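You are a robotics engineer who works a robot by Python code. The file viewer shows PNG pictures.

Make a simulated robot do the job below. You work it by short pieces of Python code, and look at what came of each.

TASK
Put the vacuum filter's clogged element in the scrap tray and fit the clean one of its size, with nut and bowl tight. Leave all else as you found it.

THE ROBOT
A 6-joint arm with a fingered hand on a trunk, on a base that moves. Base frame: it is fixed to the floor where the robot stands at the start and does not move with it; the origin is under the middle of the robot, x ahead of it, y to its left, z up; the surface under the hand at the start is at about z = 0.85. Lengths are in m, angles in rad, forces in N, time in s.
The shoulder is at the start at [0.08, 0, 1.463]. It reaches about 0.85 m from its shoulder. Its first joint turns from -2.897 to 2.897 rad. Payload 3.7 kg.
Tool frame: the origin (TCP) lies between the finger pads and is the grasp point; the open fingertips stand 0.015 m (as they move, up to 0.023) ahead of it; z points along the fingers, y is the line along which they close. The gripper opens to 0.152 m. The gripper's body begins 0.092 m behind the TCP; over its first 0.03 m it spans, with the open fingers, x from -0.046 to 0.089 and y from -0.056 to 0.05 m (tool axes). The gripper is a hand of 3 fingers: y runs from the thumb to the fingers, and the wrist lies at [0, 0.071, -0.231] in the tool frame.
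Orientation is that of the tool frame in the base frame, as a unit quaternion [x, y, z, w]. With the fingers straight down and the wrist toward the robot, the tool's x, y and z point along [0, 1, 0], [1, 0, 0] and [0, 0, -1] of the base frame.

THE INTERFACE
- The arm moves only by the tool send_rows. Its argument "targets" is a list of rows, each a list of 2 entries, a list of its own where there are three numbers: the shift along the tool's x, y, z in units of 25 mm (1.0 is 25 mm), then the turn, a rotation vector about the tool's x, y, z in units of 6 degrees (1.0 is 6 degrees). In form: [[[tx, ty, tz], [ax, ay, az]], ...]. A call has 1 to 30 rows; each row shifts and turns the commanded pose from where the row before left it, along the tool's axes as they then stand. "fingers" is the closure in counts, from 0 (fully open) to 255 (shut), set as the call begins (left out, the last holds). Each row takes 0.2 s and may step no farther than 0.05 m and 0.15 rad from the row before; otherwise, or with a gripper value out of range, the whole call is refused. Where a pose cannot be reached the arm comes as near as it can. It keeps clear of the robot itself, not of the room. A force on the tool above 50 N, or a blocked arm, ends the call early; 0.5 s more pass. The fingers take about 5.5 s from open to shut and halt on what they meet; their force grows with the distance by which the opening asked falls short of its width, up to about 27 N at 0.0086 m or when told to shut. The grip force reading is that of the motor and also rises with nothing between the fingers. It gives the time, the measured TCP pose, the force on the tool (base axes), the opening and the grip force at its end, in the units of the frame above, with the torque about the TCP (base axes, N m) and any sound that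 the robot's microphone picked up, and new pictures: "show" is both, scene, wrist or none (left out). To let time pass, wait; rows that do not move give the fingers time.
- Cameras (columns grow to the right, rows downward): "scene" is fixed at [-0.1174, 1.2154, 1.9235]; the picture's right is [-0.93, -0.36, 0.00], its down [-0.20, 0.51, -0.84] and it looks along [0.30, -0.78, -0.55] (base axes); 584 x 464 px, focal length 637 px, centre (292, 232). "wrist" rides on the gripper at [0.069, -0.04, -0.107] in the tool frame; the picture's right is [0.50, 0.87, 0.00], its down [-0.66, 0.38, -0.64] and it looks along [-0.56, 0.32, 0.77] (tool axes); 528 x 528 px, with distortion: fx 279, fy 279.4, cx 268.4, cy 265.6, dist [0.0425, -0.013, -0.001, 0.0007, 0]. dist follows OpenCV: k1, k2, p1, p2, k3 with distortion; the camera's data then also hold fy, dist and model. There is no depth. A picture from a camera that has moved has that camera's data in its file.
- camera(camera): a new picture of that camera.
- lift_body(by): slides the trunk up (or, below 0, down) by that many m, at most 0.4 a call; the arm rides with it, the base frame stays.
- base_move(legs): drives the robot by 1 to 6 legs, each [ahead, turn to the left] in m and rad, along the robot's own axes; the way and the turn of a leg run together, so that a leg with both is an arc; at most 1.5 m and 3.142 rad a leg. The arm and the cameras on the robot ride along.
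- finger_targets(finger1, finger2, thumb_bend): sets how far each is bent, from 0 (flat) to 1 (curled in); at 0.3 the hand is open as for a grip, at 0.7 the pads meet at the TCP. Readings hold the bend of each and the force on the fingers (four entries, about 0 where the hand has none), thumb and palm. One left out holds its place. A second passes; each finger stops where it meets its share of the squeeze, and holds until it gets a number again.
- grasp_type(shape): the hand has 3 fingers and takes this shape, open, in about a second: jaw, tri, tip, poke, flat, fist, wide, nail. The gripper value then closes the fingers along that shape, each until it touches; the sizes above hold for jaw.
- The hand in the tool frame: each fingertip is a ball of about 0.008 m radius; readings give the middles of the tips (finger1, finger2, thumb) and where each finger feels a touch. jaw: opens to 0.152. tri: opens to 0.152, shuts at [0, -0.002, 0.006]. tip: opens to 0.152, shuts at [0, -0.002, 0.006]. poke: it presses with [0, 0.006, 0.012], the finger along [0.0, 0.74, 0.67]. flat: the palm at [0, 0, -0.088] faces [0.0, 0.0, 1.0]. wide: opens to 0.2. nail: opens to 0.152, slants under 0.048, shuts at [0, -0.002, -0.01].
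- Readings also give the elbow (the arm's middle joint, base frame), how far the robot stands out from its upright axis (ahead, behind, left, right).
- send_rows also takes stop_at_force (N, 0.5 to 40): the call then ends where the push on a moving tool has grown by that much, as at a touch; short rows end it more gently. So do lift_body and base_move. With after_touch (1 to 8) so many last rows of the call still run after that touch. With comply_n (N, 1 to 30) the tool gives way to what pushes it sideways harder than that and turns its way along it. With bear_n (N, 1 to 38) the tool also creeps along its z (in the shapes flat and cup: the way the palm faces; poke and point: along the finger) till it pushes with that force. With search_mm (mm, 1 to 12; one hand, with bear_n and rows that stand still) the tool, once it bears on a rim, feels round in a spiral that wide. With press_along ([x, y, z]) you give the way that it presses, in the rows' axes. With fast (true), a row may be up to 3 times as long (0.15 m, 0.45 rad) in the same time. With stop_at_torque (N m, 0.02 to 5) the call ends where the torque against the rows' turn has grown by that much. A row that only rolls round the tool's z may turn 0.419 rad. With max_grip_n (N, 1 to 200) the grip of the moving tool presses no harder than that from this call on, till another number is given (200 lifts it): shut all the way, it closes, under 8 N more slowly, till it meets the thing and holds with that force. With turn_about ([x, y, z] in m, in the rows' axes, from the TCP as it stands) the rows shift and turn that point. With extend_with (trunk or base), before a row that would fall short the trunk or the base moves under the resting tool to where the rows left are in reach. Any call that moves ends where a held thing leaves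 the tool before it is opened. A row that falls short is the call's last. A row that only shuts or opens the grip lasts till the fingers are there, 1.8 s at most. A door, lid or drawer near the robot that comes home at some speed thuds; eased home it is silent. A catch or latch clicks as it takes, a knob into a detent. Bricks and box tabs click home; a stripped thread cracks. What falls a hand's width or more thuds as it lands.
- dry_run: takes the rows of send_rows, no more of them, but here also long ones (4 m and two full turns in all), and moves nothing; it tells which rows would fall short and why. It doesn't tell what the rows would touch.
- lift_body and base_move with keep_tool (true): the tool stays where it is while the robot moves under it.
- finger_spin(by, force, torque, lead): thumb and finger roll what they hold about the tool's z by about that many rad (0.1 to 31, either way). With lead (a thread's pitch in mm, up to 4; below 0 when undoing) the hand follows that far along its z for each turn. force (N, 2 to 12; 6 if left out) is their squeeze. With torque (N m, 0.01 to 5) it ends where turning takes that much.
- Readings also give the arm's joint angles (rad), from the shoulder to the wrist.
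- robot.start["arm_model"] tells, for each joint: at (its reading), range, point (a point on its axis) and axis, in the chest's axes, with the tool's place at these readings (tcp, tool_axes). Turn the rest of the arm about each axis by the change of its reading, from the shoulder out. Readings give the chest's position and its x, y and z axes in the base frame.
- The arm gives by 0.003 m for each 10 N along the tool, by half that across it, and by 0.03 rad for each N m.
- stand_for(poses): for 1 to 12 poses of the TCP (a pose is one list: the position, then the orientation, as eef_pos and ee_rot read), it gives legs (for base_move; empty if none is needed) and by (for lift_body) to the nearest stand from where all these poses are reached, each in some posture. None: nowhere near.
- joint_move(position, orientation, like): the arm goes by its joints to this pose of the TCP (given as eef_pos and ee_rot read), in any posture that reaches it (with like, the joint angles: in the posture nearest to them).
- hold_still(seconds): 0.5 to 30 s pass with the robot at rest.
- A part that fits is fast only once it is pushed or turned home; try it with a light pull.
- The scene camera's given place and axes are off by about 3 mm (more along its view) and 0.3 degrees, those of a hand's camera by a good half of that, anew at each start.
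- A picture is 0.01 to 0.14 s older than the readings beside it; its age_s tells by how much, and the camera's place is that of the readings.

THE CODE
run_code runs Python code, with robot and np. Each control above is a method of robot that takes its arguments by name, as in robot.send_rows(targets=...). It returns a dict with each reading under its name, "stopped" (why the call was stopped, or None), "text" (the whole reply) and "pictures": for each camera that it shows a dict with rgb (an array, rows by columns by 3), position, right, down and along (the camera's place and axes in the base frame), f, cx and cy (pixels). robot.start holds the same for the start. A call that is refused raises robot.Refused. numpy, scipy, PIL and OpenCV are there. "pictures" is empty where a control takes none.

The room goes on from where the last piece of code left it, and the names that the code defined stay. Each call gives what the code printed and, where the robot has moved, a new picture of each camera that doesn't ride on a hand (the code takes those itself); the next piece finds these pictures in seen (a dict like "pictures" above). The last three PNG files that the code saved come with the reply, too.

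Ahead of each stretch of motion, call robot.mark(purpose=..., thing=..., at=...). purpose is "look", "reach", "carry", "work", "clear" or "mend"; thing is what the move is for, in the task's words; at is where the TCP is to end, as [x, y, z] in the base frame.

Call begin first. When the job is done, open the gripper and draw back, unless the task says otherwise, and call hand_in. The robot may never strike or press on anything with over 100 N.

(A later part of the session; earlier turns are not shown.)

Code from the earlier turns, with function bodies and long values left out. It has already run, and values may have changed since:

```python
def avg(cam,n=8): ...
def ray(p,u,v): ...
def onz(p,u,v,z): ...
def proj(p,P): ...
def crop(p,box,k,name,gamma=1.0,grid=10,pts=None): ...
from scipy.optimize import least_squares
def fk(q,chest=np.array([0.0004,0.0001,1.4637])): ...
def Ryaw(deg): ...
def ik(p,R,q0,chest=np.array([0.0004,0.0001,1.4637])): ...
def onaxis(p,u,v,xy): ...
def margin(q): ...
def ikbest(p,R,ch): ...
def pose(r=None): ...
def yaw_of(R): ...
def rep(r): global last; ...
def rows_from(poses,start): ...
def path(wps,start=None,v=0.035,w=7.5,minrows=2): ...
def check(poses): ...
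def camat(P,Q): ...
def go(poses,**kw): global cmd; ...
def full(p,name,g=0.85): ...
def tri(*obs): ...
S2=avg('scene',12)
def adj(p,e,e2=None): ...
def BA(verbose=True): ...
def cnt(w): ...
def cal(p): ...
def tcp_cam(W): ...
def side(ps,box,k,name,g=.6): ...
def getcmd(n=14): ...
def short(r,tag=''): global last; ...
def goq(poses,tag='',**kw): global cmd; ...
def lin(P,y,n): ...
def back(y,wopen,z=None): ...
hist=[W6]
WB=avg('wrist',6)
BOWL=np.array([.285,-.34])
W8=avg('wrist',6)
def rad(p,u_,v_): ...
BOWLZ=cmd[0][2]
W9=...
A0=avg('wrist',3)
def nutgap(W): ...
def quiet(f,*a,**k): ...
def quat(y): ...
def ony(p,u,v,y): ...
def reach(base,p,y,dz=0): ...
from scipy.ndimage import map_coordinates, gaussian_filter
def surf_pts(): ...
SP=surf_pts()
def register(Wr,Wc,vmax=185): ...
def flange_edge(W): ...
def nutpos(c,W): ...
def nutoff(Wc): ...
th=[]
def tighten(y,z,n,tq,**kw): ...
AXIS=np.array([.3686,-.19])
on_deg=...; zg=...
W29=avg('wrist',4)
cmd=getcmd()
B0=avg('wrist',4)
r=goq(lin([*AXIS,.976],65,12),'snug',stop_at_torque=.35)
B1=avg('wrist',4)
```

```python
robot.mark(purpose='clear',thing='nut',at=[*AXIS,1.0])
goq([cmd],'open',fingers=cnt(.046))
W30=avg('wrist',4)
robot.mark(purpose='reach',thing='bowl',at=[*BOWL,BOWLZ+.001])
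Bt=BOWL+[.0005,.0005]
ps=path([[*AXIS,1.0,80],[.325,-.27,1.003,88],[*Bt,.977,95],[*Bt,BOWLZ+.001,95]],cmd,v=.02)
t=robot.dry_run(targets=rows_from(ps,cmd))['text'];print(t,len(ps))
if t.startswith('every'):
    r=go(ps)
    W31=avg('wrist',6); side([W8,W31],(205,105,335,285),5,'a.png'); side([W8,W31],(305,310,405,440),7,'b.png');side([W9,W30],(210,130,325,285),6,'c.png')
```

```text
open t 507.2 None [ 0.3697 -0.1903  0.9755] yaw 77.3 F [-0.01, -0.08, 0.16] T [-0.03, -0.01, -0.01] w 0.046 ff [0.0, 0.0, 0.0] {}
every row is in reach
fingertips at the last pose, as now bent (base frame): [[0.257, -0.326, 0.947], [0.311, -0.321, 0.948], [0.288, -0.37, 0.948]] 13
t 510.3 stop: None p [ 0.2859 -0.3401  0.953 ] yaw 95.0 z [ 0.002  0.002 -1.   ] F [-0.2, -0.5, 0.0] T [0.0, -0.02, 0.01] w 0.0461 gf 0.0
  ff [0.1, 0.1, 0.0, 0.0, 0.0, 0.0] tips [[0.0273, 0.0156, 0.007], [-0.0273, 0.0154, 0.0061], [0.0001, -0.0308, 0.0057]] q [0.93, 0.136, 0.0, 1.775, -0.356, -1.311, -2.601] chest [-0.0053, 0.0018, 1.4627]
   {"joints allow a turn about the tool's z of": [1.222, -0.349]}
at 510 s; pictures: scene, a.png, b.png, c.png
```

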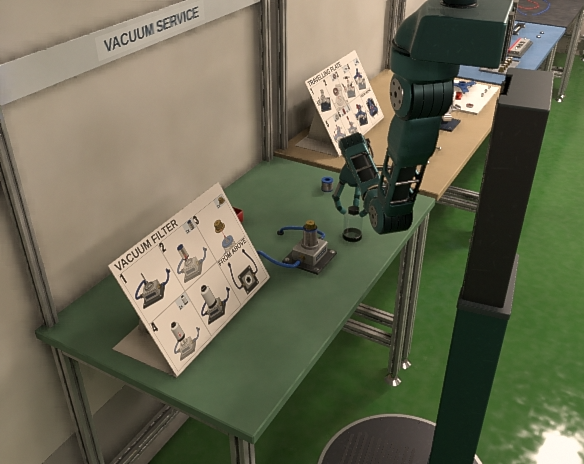

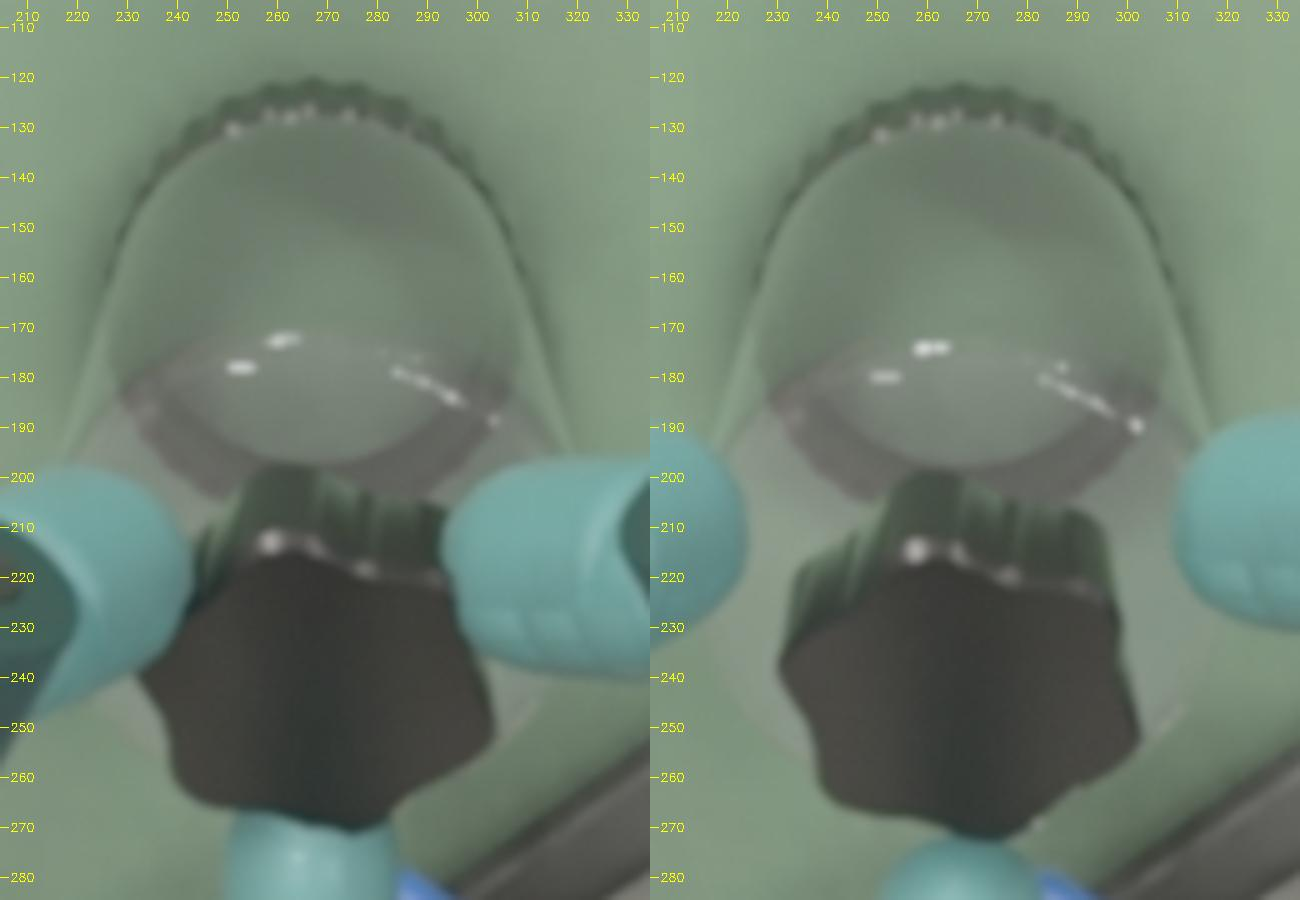

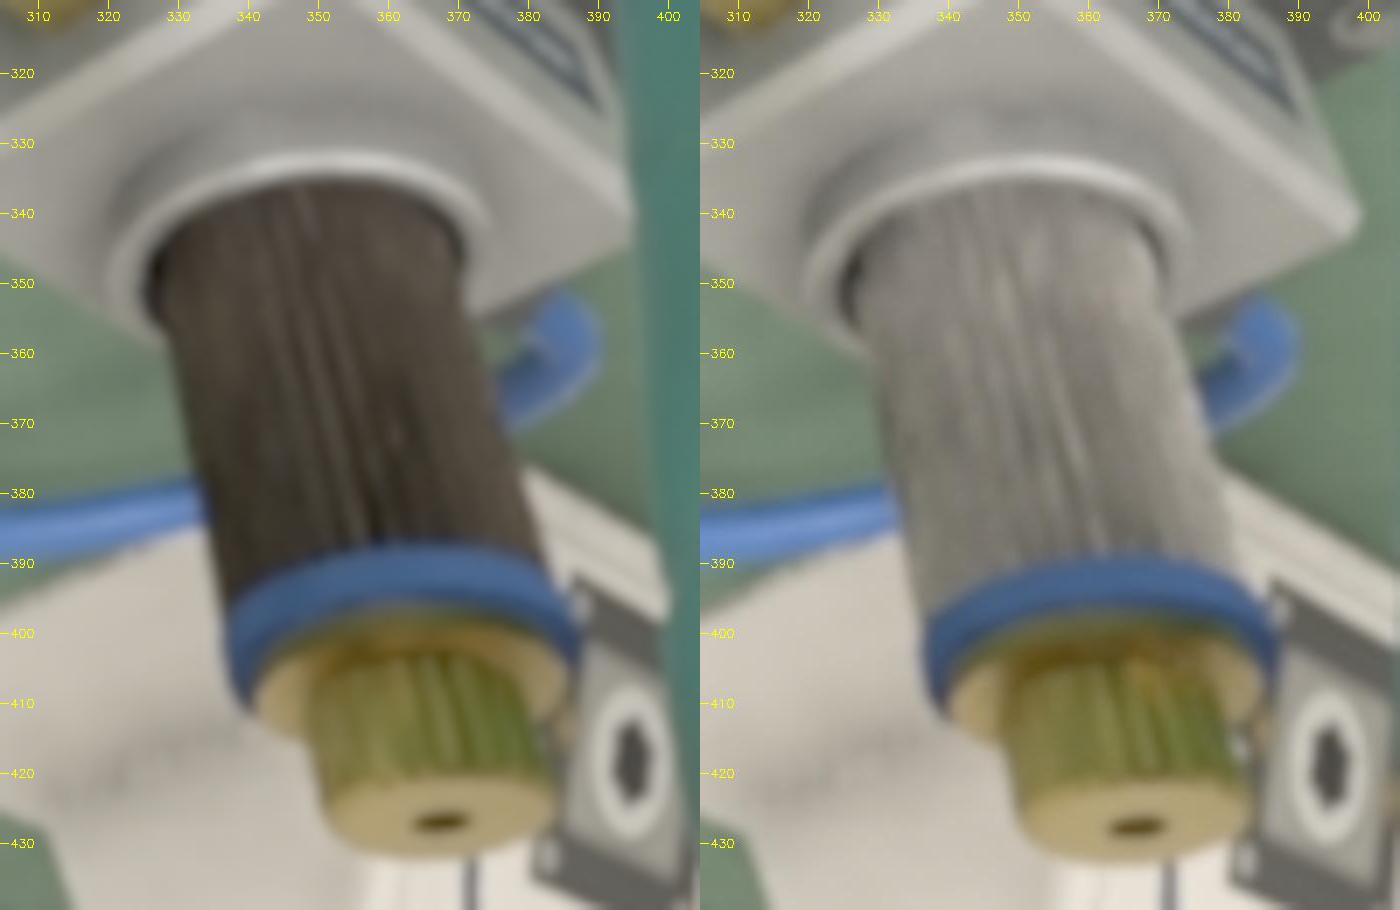

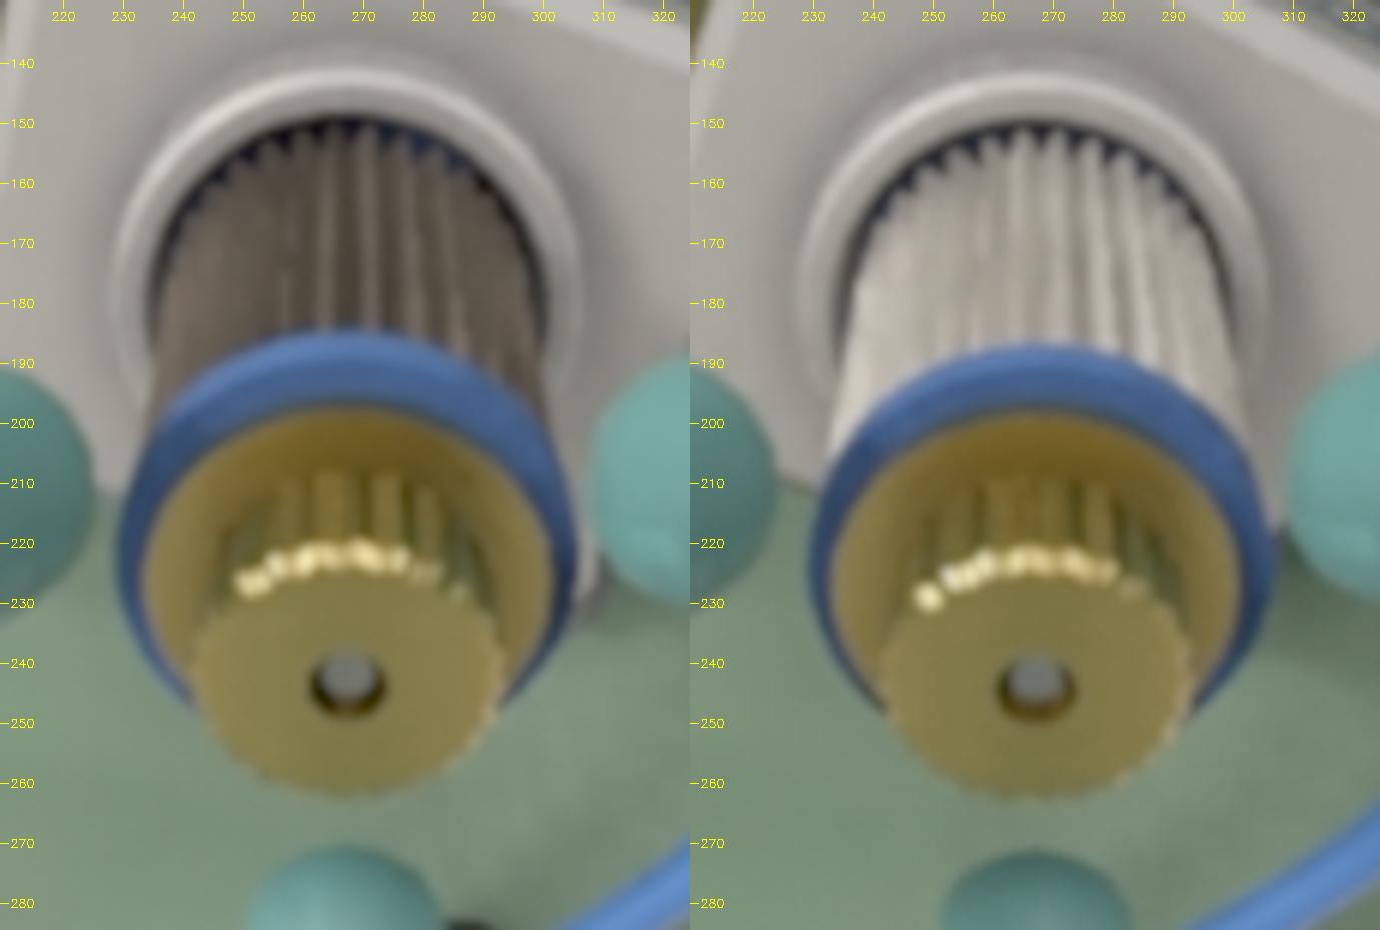

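```python
r=goq([cmd]*2,'shut',fingers=255,max_grip_n=14)
assert .027<r['gripper_width']<.036 and min(r['finger forces'][i] for i in (0,1,4))>2
AXIS=np.array([.3688,-.1896])
robot.mark(purpose='carry',thing='bowl',at=[*AXIS,1.008])
ps=path([[*Bt,1.0,96],[.31,-.295,1.085,106],[*AXIS,1.099,130],[*AXIS,1.09,131]],cmd,v=.022)
t=robot.dry_run(targets=rows_from(ps,cmd))['text'];print(t,len(ps))
if t.startswith('every'):
    r=go(ps)
    W32=avg('wrist',6); side([WB,W32],(205,60,335,285),5,'a.png')
    S32=avg('scene',12);crop(S32,(280,165,345,275),10,'b.png',.6)
```

```text
shut t 511.6 None [ 0.284  -0.3403  0.9538] yaw 94.9 F [-0.16, 0.29, 0.71] T [0.09, -0.05, -0.01] w 0.0368 ff [13.5, 13.5, 12.2] {}
Traceback (most recent call last):
  File "code54", line 3, in <module>
    assert .027<r['gripper_width']<.036 and min(r['finger forces'][i] for i in (0,1,4))>2
           ^^^^^^^^^^^^^^^^^^^^^^^^^^^^^^^^^^^^^^^^^^^^^^^^^^^^^^^^^^^^^^^^^^^^^^^^^^^^^^
AssertionError
at 512 s; pictures: scene
```

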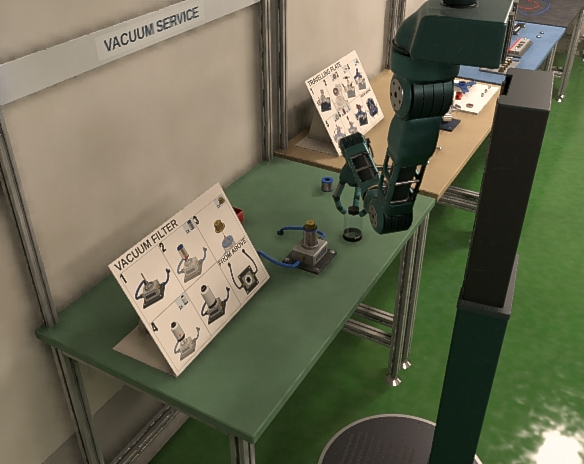

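```python
print(r['text'])
W32=avg('wrist',6); side([W8,W32],(190,105,345,300),4,'a.png')
```

```text
time: 511.6
eef_pos: [0.284, -0.3403, 0.9538]
ee_rot: [-0.043, 0.999, 0.002, 0.001]
contact_force: [-0.1, 1.0, 1.2]
mean force: [-0.16, 0.29, 0.71]
ft_torque: [0.09, -0.05, -0.01]
gripper_width: 0.0368
grasp_force: 13.8
shape: tip
bend: [0.59, 0.58, 0.61]
finger forces: [13.5, 13.5, 0.0, 0.0, 12.2, 0.0]
fingertips: [[0.0261, 0.015, 0.0068], [-0.0255, 0.0158, 0.0073], [-0.0003, -0.0262, 0.0059]]
touch: [[0.0232, 0.0176, 0.0163], [-0.0237, 0.0188, 0.0162], [-0.0013, -0.0275, 0.0157]]
joint angles: [0.932, 0.14, 0.0, 1.775, -0.354, -1.314, -2.602]
elbow: [0.1269, -0.0652, 1.1295]
joints allow a turn about the tool's z of: [1.222, -0.349]
trunk travel left (down, up): [-0.823, 0.017]
robot x, y, heading: [-0.0088, 0.0024, 0.002]
stands out: [0.352, 0.268, 0.304, 0.413]
chest position: [-0.0055, 0.0022, 1.4627]
chest axes: [[1.0, 0.004, 0.0001], [-0.004, 1.0, 0.0], [-0.0001, 0.0, 1.0]]
at 512 s; pictures: a.png
```

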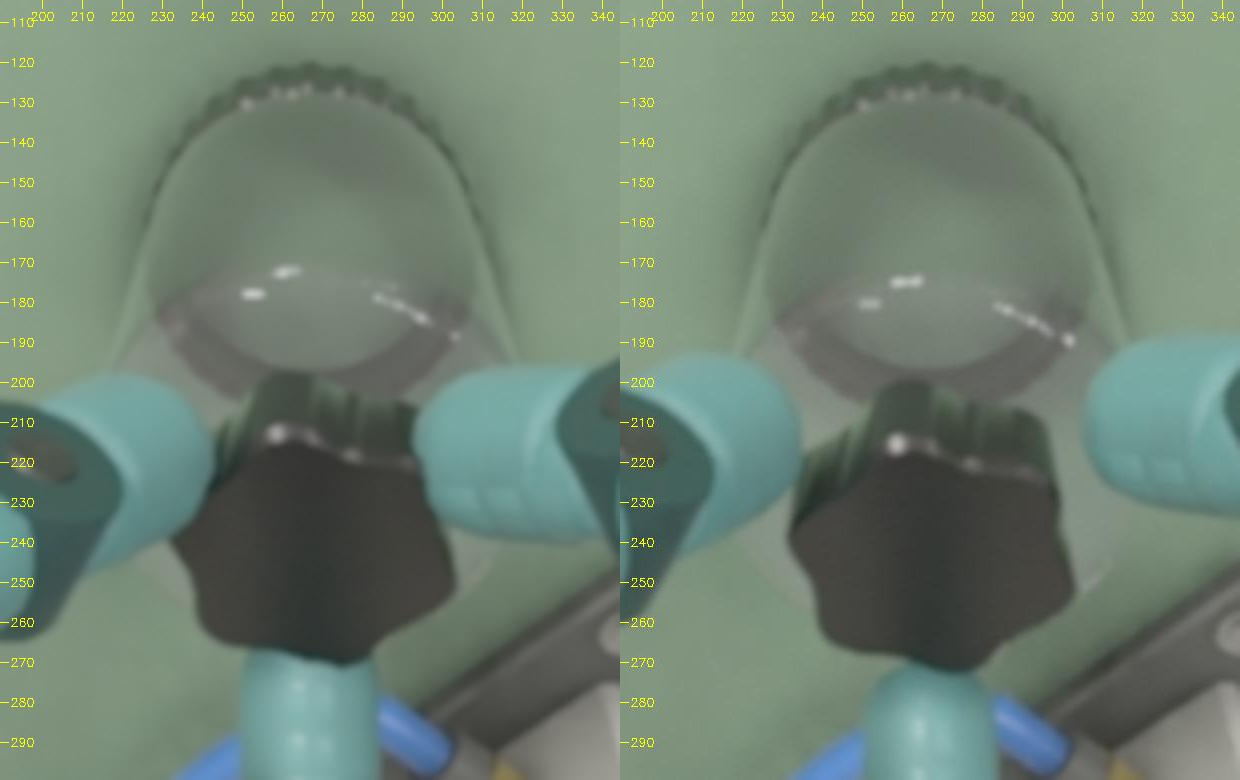

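```python
robot.mark(purpose='mend',thing='bowl',at=[*Bt,BOWLZ+.0035])
goq([cmd],'open',fingers=cnt(.047))
goq([(np.array([*Bt,BOWLZ+.0035]),Ryaw(95))],'up')
r=goq([cmd]*2,'shut',fingers=255,max_grip_n=14);print(r['fingertips'],r.get('touch'))
W32=avg('wrist',6); side([W8,W32],(190,105,345,300),4,'a.png')
```

```text
open t 512.6 None [ 0.2841 -0.3406  0.9537] yaw 94.9 F [0.26, 0.08, 0.49] T [0.03, -0.02, -0.01] w 0.0486 ff [0.0, 0.0, 0.0] {}
up t 513.2 None [ 0.2847 -0.3397  0.9554] yaw 94.9 F [0.2, -0.1, 0.0] T [0.01, 0.0, -0.01] w 0.0484 ff [0.0, 0.0, 0.0] {}
shut t 514.7 None [ 0.2849 -0.3399  0.9551] yaw 94.9 F [0.07, 0.23, 0.33] T [0.01, 0.0, 0.02] w 0.0315 ff [10.9, 10.3, 9.5] {}
[[0.0197, 0.011, 0.0063], [-0.0194, 0.0126, 0.0062], [0.0, -0.0217, 0.005]] [[0.013, 0.0079, 0.006], [-0.0145, 0.0094, 0.0055], [0.0001, -0.0167, 0.0051]]
at 515 s; pictures: scene, a.png
```

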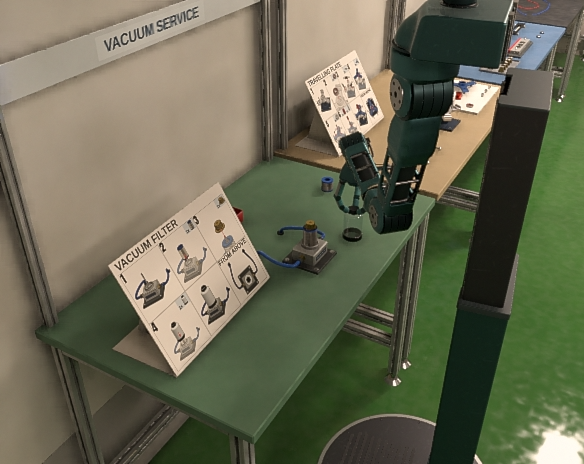

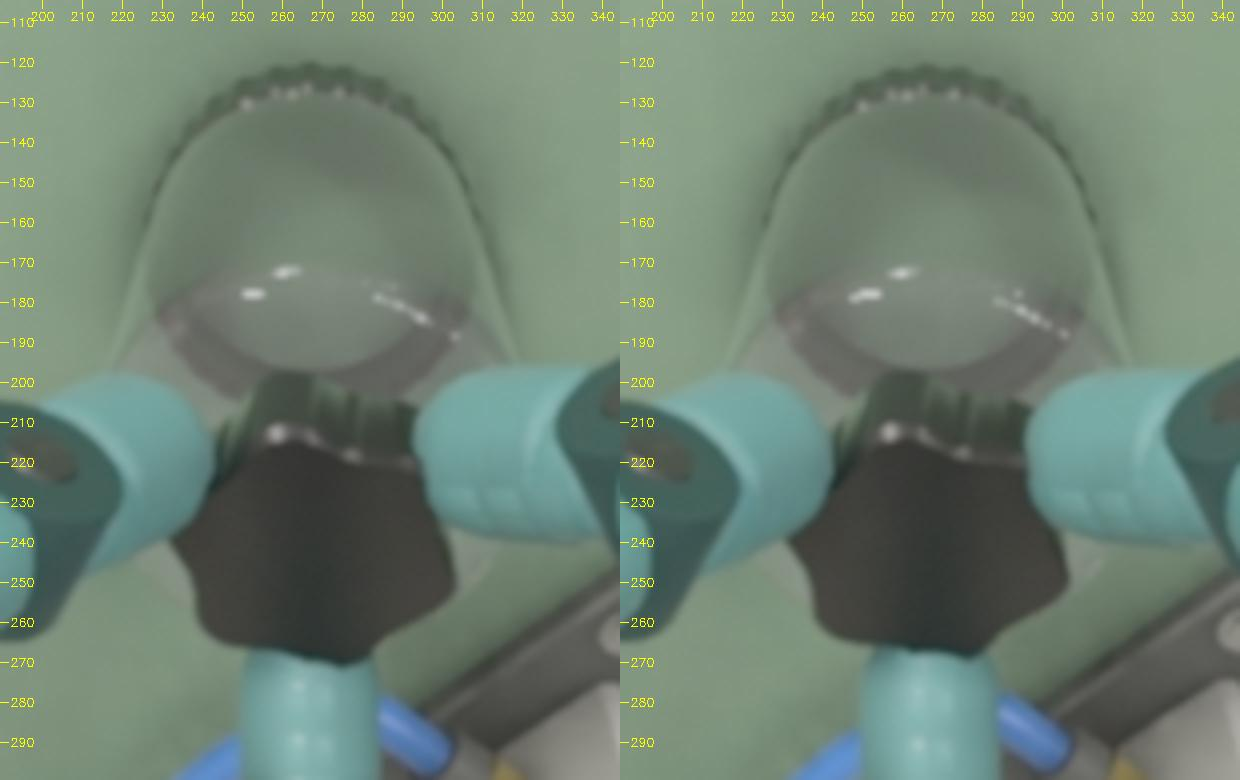

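```python
AXIS=np.array([.3688,-.1894])
robot.mark(purpose='carry',thing='bowl',at=[*AXIS,1.008])
ps=path([[*Bt,1.0,96],[.31,-.295,1.085,106],[*AXIS,1.1,130],[*AXIS,1.091,131]],cmd,v=.022)
t=robot.dry_run(targets=rows_from(ps,cmd))['text'];print(t,len(ps))
if t.startswith('every'):
    r=go(ps)
    W33=avg('wrist',6); side([WB,W33],(205,60,335,285),5,'a.png')
    S33=avg('scene',12);crop(S33,(280,165,345,275),10,'b.png',.6)
```

```text
every row is in reach
fingertips at the last pose, as now bent (base frame): [[0.347, -0.194, 1.085], [0.376, -0.167, 1.085], [0.383, -0.206, 1.086]] 15
t 518.2 stop: None p [ 0.3682 -0.1872  1.0919] yaw 131.0 z [-0.004  0.    -1.   ] F [-0.8, -0.1, -0.8] T [-0.02, -0.02, 0.04] w 0.0309 gf 13.8
  ff [13.4, 12.0, 0.0, 0.0, 11.6, 0.0] tips [[0.0197, 0.011, 0.0063], [-0.0204, 0.011, 0.0049], [0.0, -0.0217, 0.005]] q [0.506, 0.188, 0.0, 2.309, -0.234, -1.827, -2.925] chest [-0.0055, 0.0017, 1.4627]
   {'touch': [[0.0136, 0.0078, 0.0062], [-0.0148, 0.0096, 0.0051], [-0.0004, -0.0169, 0.0051]], "joints allow a turn about the tool's z of": [0.698, 0.0]}
at 518 s; pictures: scene, a.png, b.png
```

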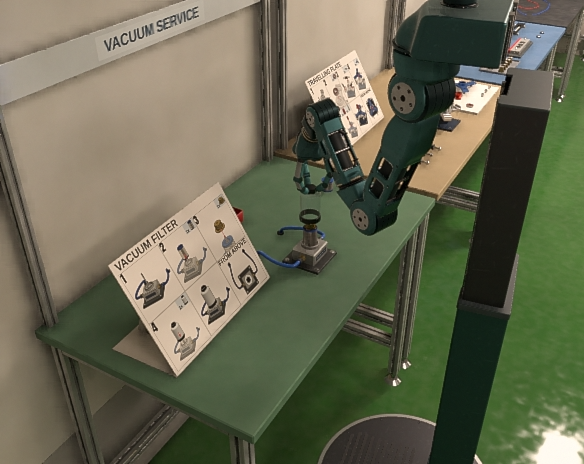

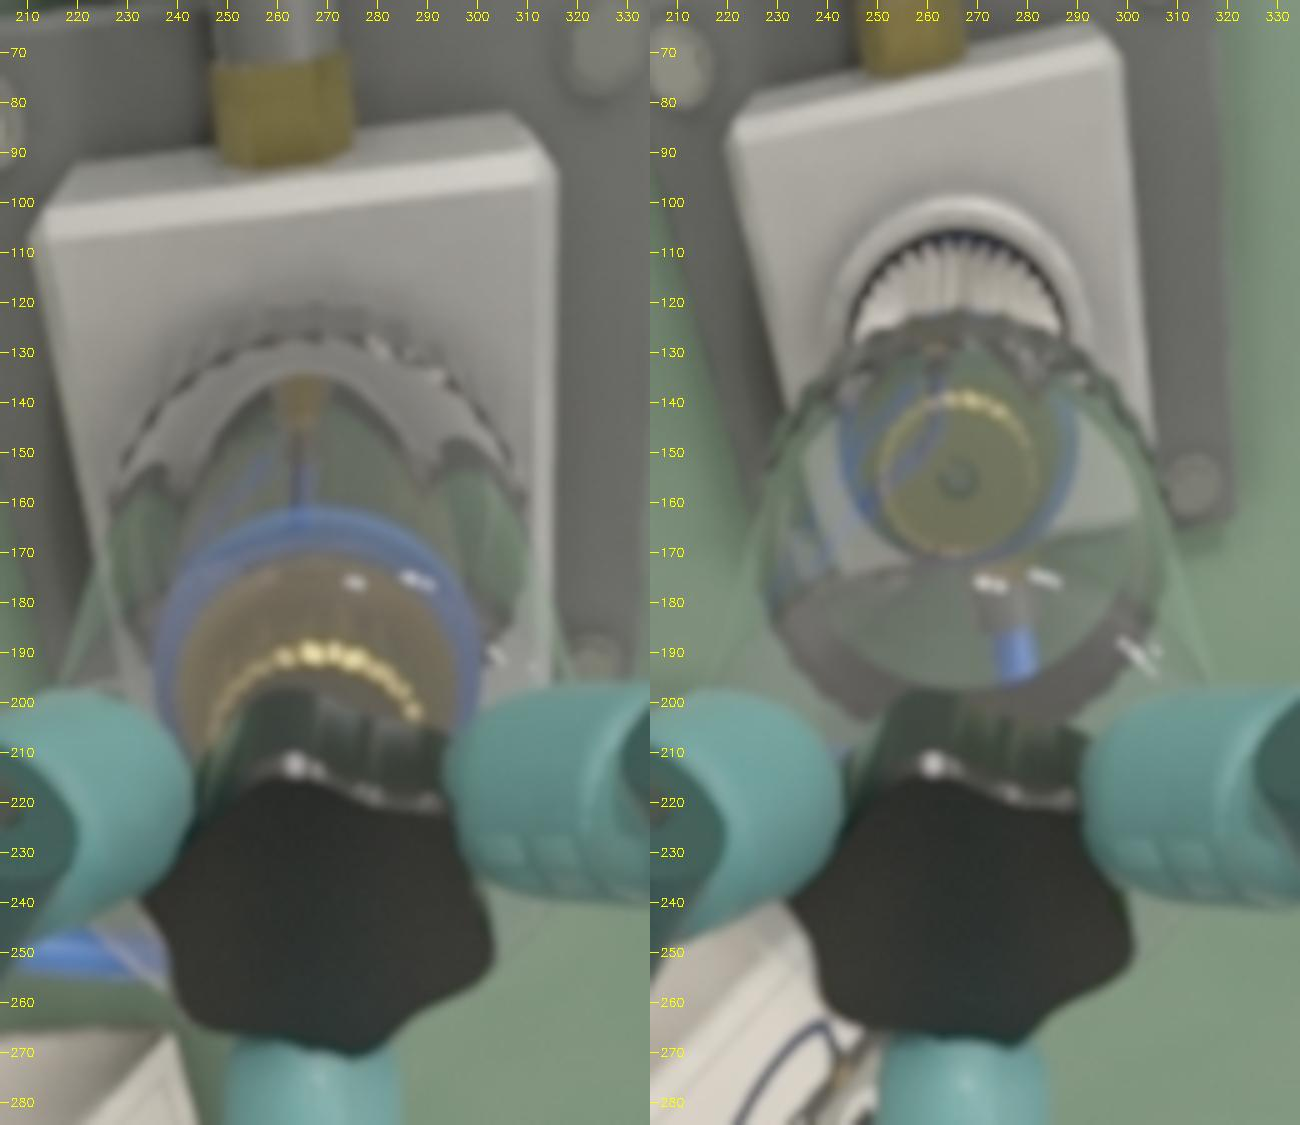

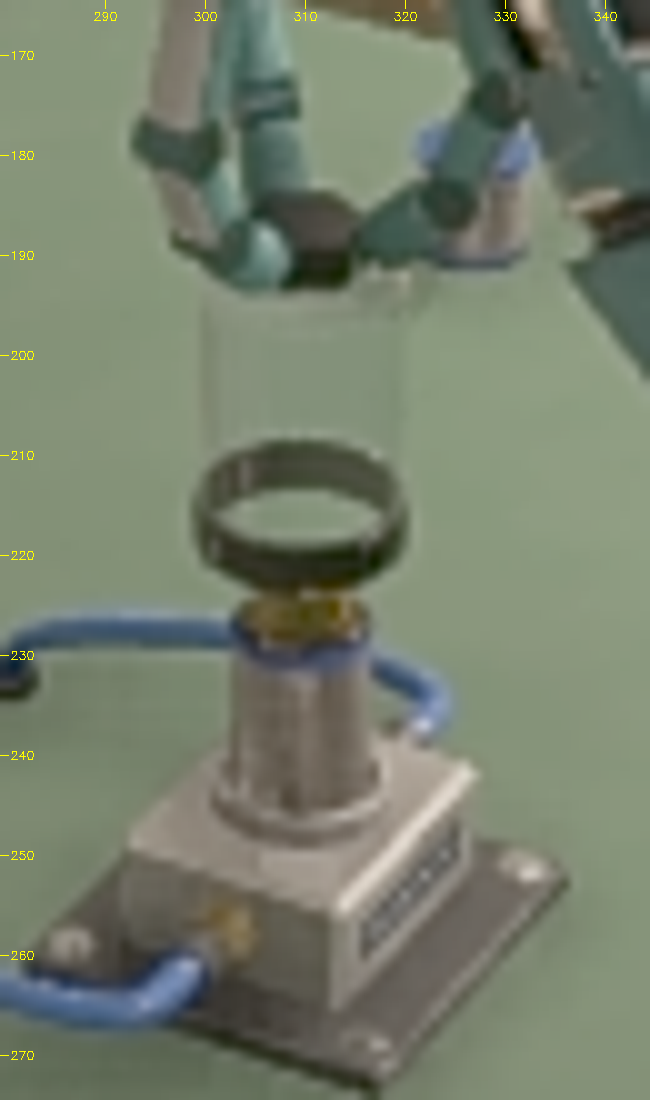

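```python
Bx=AXIS+[-.0005,-.0012]
r=go(path([[*Bx,1.08,132],[*Bx,1.016,135]],cmd,v=.012))
W34=avg('wrist',8); side([WB,W34],(205,60,335,285),5,'a.png')
SPall=SP;SP=SPall[np.hypot(SPall[:,0]-.3695,SPall[:,1]-.1915)>.041]
def ringshift(Wr,Wc):
    g=lambda W:(gaussian_filter(W['rgb'].mean(2),1)-gaussian_filter(W['rgb'].mean(2),3))
    a=np.radians(np.arange(-75,76,1.));rr=np.arange(35,43,.7)
    uv=np.array([[267.5+q*np.sin(t)*1.03,165-q*np.cos(t)] for t in a for q in rr])
    A=map_coordinates(g(Wr),uv[:,::-1].T,order=1);G=g(Wc)
    return least_squares(lambda d:map_coordinates(G,(uv+d)[:,::-1].T,order=1)-A,[0.,0.]).x
def bowloff(Wc):
    out=[]
    for Wr in (WB,hist[-2],hist[-3],hist[-4]):
        cr,cc,e=register(Wr,Wc,vmax=150);d=ringshift(Wr,Wc)
        o=onz(cc,267.5+d[0],140+d[1],cc['position'][2]-.204)-onz(cr,267.5,140,cr['position'][2]-.204)
        print(d.round(2),o.round(4),(cc['position']-cr['position']).round(4));out.append(o)
    return np.mean(out,0)
o=bowloff(W34)
```

```text
t 520.3 stop: None p [ 0.3667 -0.1908  1.0152] yaw 135.0 z [-0.002  0.004 -1.   ] F [0.2, -0.3, -1.0] T [-0.01, 0.0, -0.03] w 0.0305 gf 14.3
  ff [13.3, 12.3, 0.0, 0.0, 11.5, 0.1] tips [[0.0197, 0.011, 0.0063], [-0.0198, 0.0111, 0.0065], [0.0, -0.0217, 0.005]] q [0.534, 0.038, 0.0, 2.154, -0.162, -1.513, -2.934] chest [-0.0054, 0.0021, 1.4627]
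   {'touch': [[0.0148, 0.0079, 0.0061], [-0.0149, 0.0094, 0.0061], [0.0002, -0.0169, 0.0053]], "joints allow a turn about the tool's z of": [1.047, 0.0]}
[-1.49  0.12] [-0.0012 -0.0007  0.0071] [-0.0004 -0.0015  0.0071]
[-0.88 -0.02] [-0.0007 -0.0009  0.0085] [-0.0005 -0.002   0.0085]
[-1.3   1.62] [-0.0008 -0.001   0.0089] [-0.0003 -0.0026  0.0089]
[-0.42  0.79] [-0.0008 -0.0008  0.0091] [-0.0006 -0.0027  0.0091]
at 520 s; pictures: scene, a.png
```

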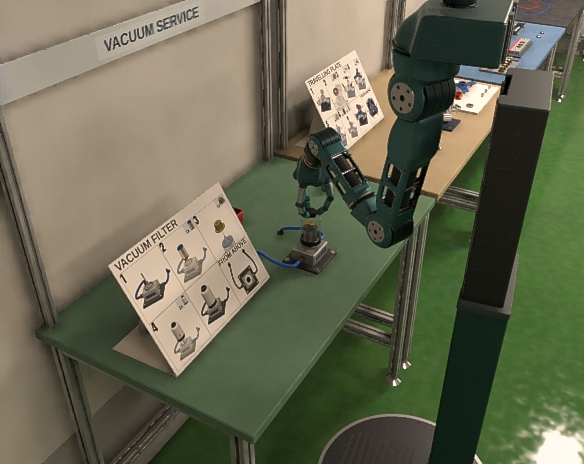

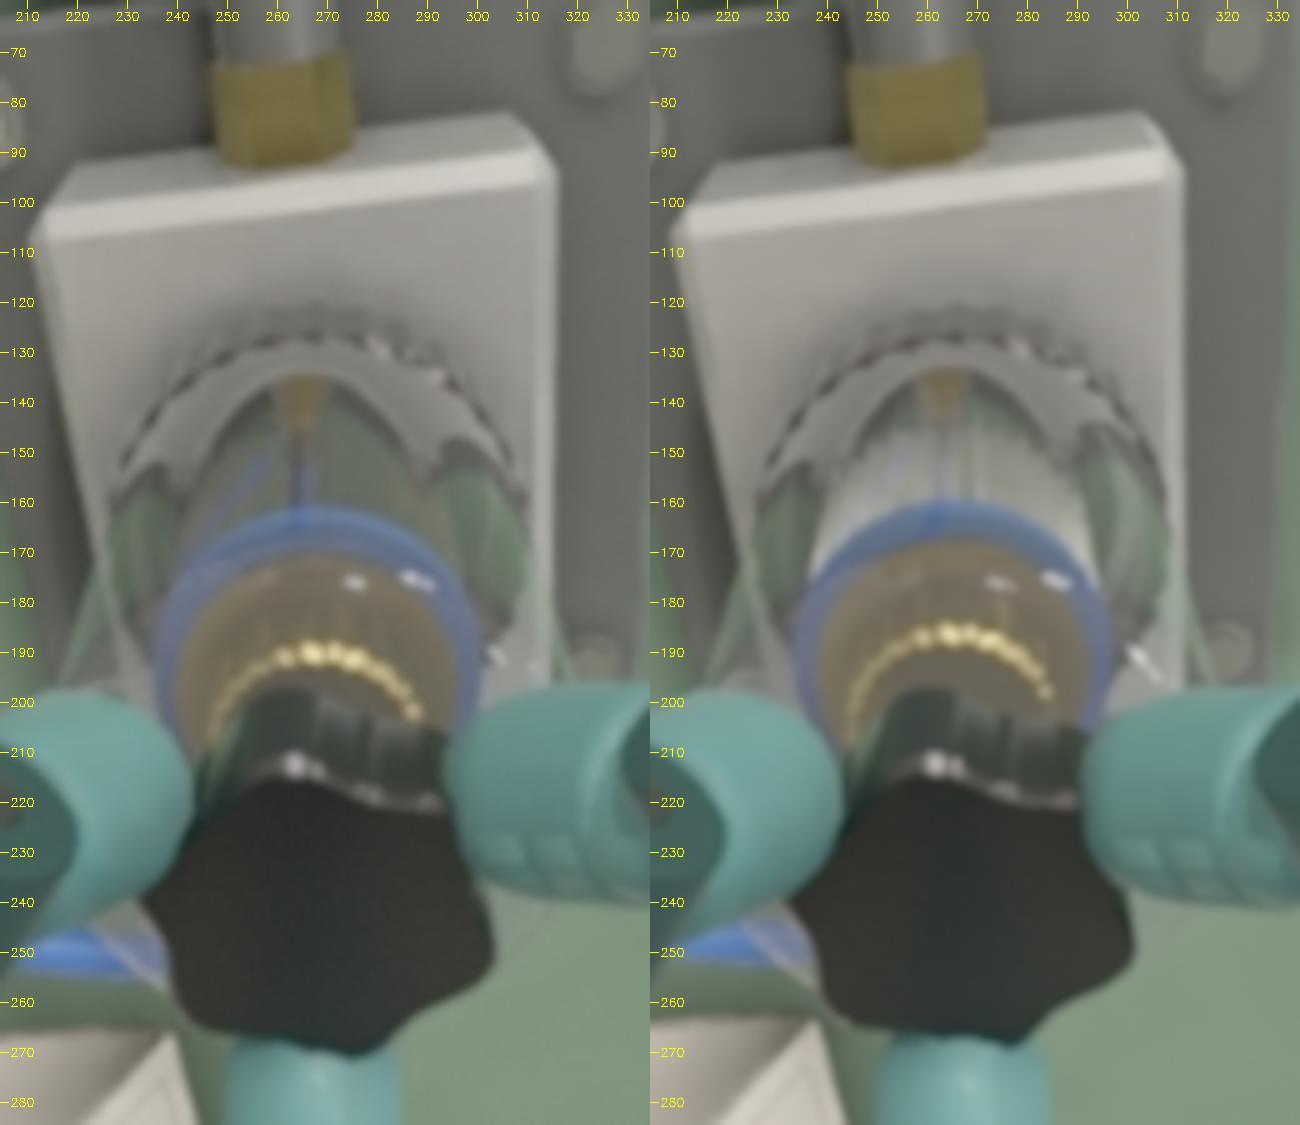

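```python
Bx=Bx+[.0008,.0008]
ps=[(np.array([*Bx,z]),Ryaw(135)) for z in np.r_[1.0155,np.linspace(1.0145,1.003,9)]]
r=goq(ps,'down',stop_at_force=4)
W35=avg('wrist',8); side([hist[-2],W35],(205,60,335,285),5,'a.png');o=bowloff(W35)
```

```text
down t 522.4 stopped in row 8: the force on the tool changed by as much as was asked; the commanded pose now lies on the row's line, as far along as the tool got [ 0.3683 -0.1899  1.0094] yaw 135.0 F [-1.2, -1.4, 0.2] T [-0.01, -0.01, 0.01] w 0.0306 ff [13.5, 12.5, 11.7] {}
cmd 14 [ 0.3691 -0.1898  1.009 ] [ 2.e-04 -1.e-04 -1.e+00] 134.99 rms 0.00028 tips [[0.0189, 0.0109, 0.0061], [-0.0199, 0.0109, 0.0049], [0.0, -0.0218, 0.005]]
[-1.29  0.52] [-0.     -0.     -0.0003] [-0.0003  0.     -0.0003]
[-0.6  0.3] [ 0.0002 -0.0003  0.001 ] [-0.0008 -0.0006  0.001 ]
[-1.07  1.99] [ 0.0002 -0.0003  0.0014] [-0.0006 -0.001   0.0014]
[-0.1   1.09] [ 0.0002 -0.0002  0.0015] [-0.0006 -0.0013  0.0015]
at 522 s; pictures: scene, a.png
```

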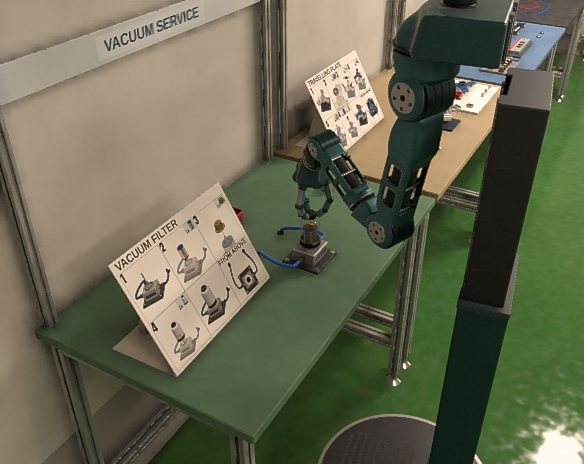

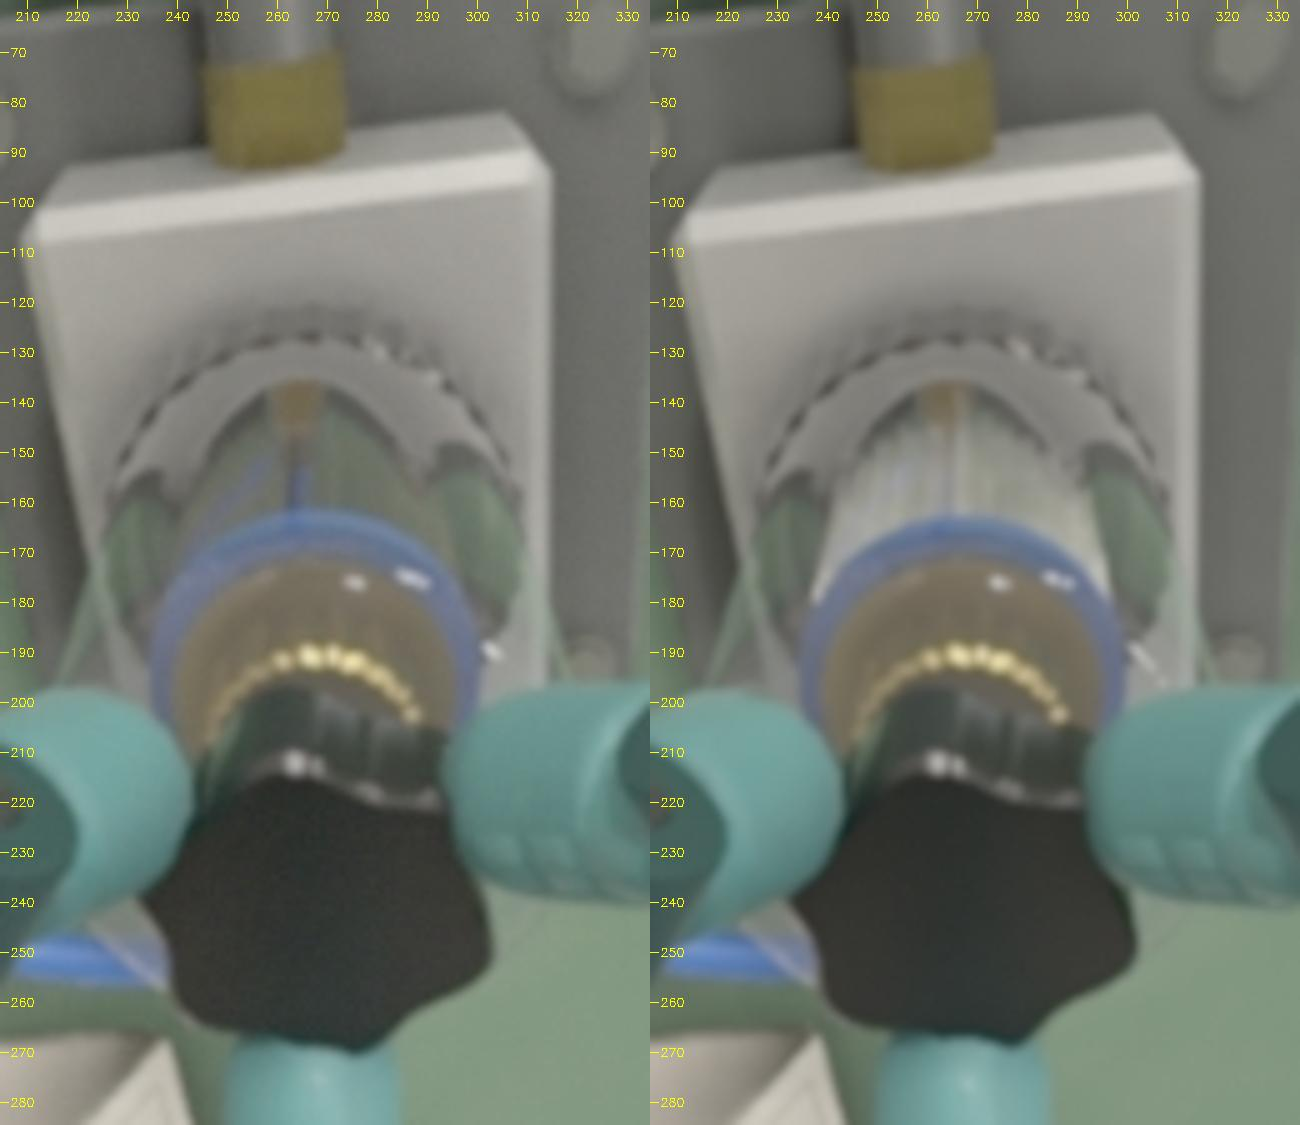

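```python
AXIS=np.array([.3686,-.1899])
robot.mark(purpose='work',thing='bowl',at=[*AXIS,1.003])
zg=1.0097;on_deg=0;bh=[]
S35=avg('scene',8)
r=tighten(74,1.007,8,.25);on_deg+=61
def bowlstroke():
    global zg,on_deg
    zg-=.00033
    quiet(back,136,.040,zg)
    r=quiet(goq,[cmd],'shut',fingers=255)
    assert r['gripper_width']<.0345,r['text']
    bh.append(avg('wrist',2))
    r=tighten(74,zg-.0014,8,.25);on_deg+=136-yaw_of(pose()[1]);return r
for i in range(5):
    if r['stopped']: break
    r=bowlstroke()
S36=avg('scene',12);side([S35,S36,S2],(292,200,328,256),12,'b.png')
if bh: side([bh[0],bh[-1]],(205,105,335,285),5,'a.png')
```

```text
TURN t 524.5 None [ 0.3677 -0.19    1.0092] yaw 74.1 F [-1.5, 1.6, 5.1] T [0.0, 0.04, 0.02] w 0.0305 ff [14.0, 13.4, 12.2] {}
TURN t 531.0 None [ 0.368  -0.1893  1.0074] yaw 74.1 F [-2.8, 1.9, 0.4] T [0.04, 0.04, 0.03] w 0.0314 ff [13.4, 12.3, 11.5] {}
TURN t 536.7 None [ 0.367  -0.1903  1.0081] yaw 73.8 F [-2.7, -0.6, 0.4] T [-0.03, 0.02, 0.07] w 0.031 ff [12.9, 12.0, 12.0] {}
TURN t 542.6 None [ 0.3677 -0.1893  1.0078] yaw 73.7 F [-2.4, 1.5, -0.6] T [0.06, 0.05, -0.02] w 0.0311 ff [14.0, 11.7, 11.2] {}
TURN t 548.4 None [ 0.3693 -0.1897  1.0073] yaw 73.8 F [-0.2, -0.1, 1.3] T [0.01, -0.01, 0.05] w 0.0321 ff [11.3, 11.6, 11.2] {}
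TURN t 554.3 None [ 0.368  -0.1898  1.0064] yaw 73.8 F [0.1, 1.3, 0.2] T [0.02, -0.02, 0.03] w 0.0325 ff [11.2, 12.2, 11.9] {}
at 554 s; pictures: scene, b.png, a.png
```

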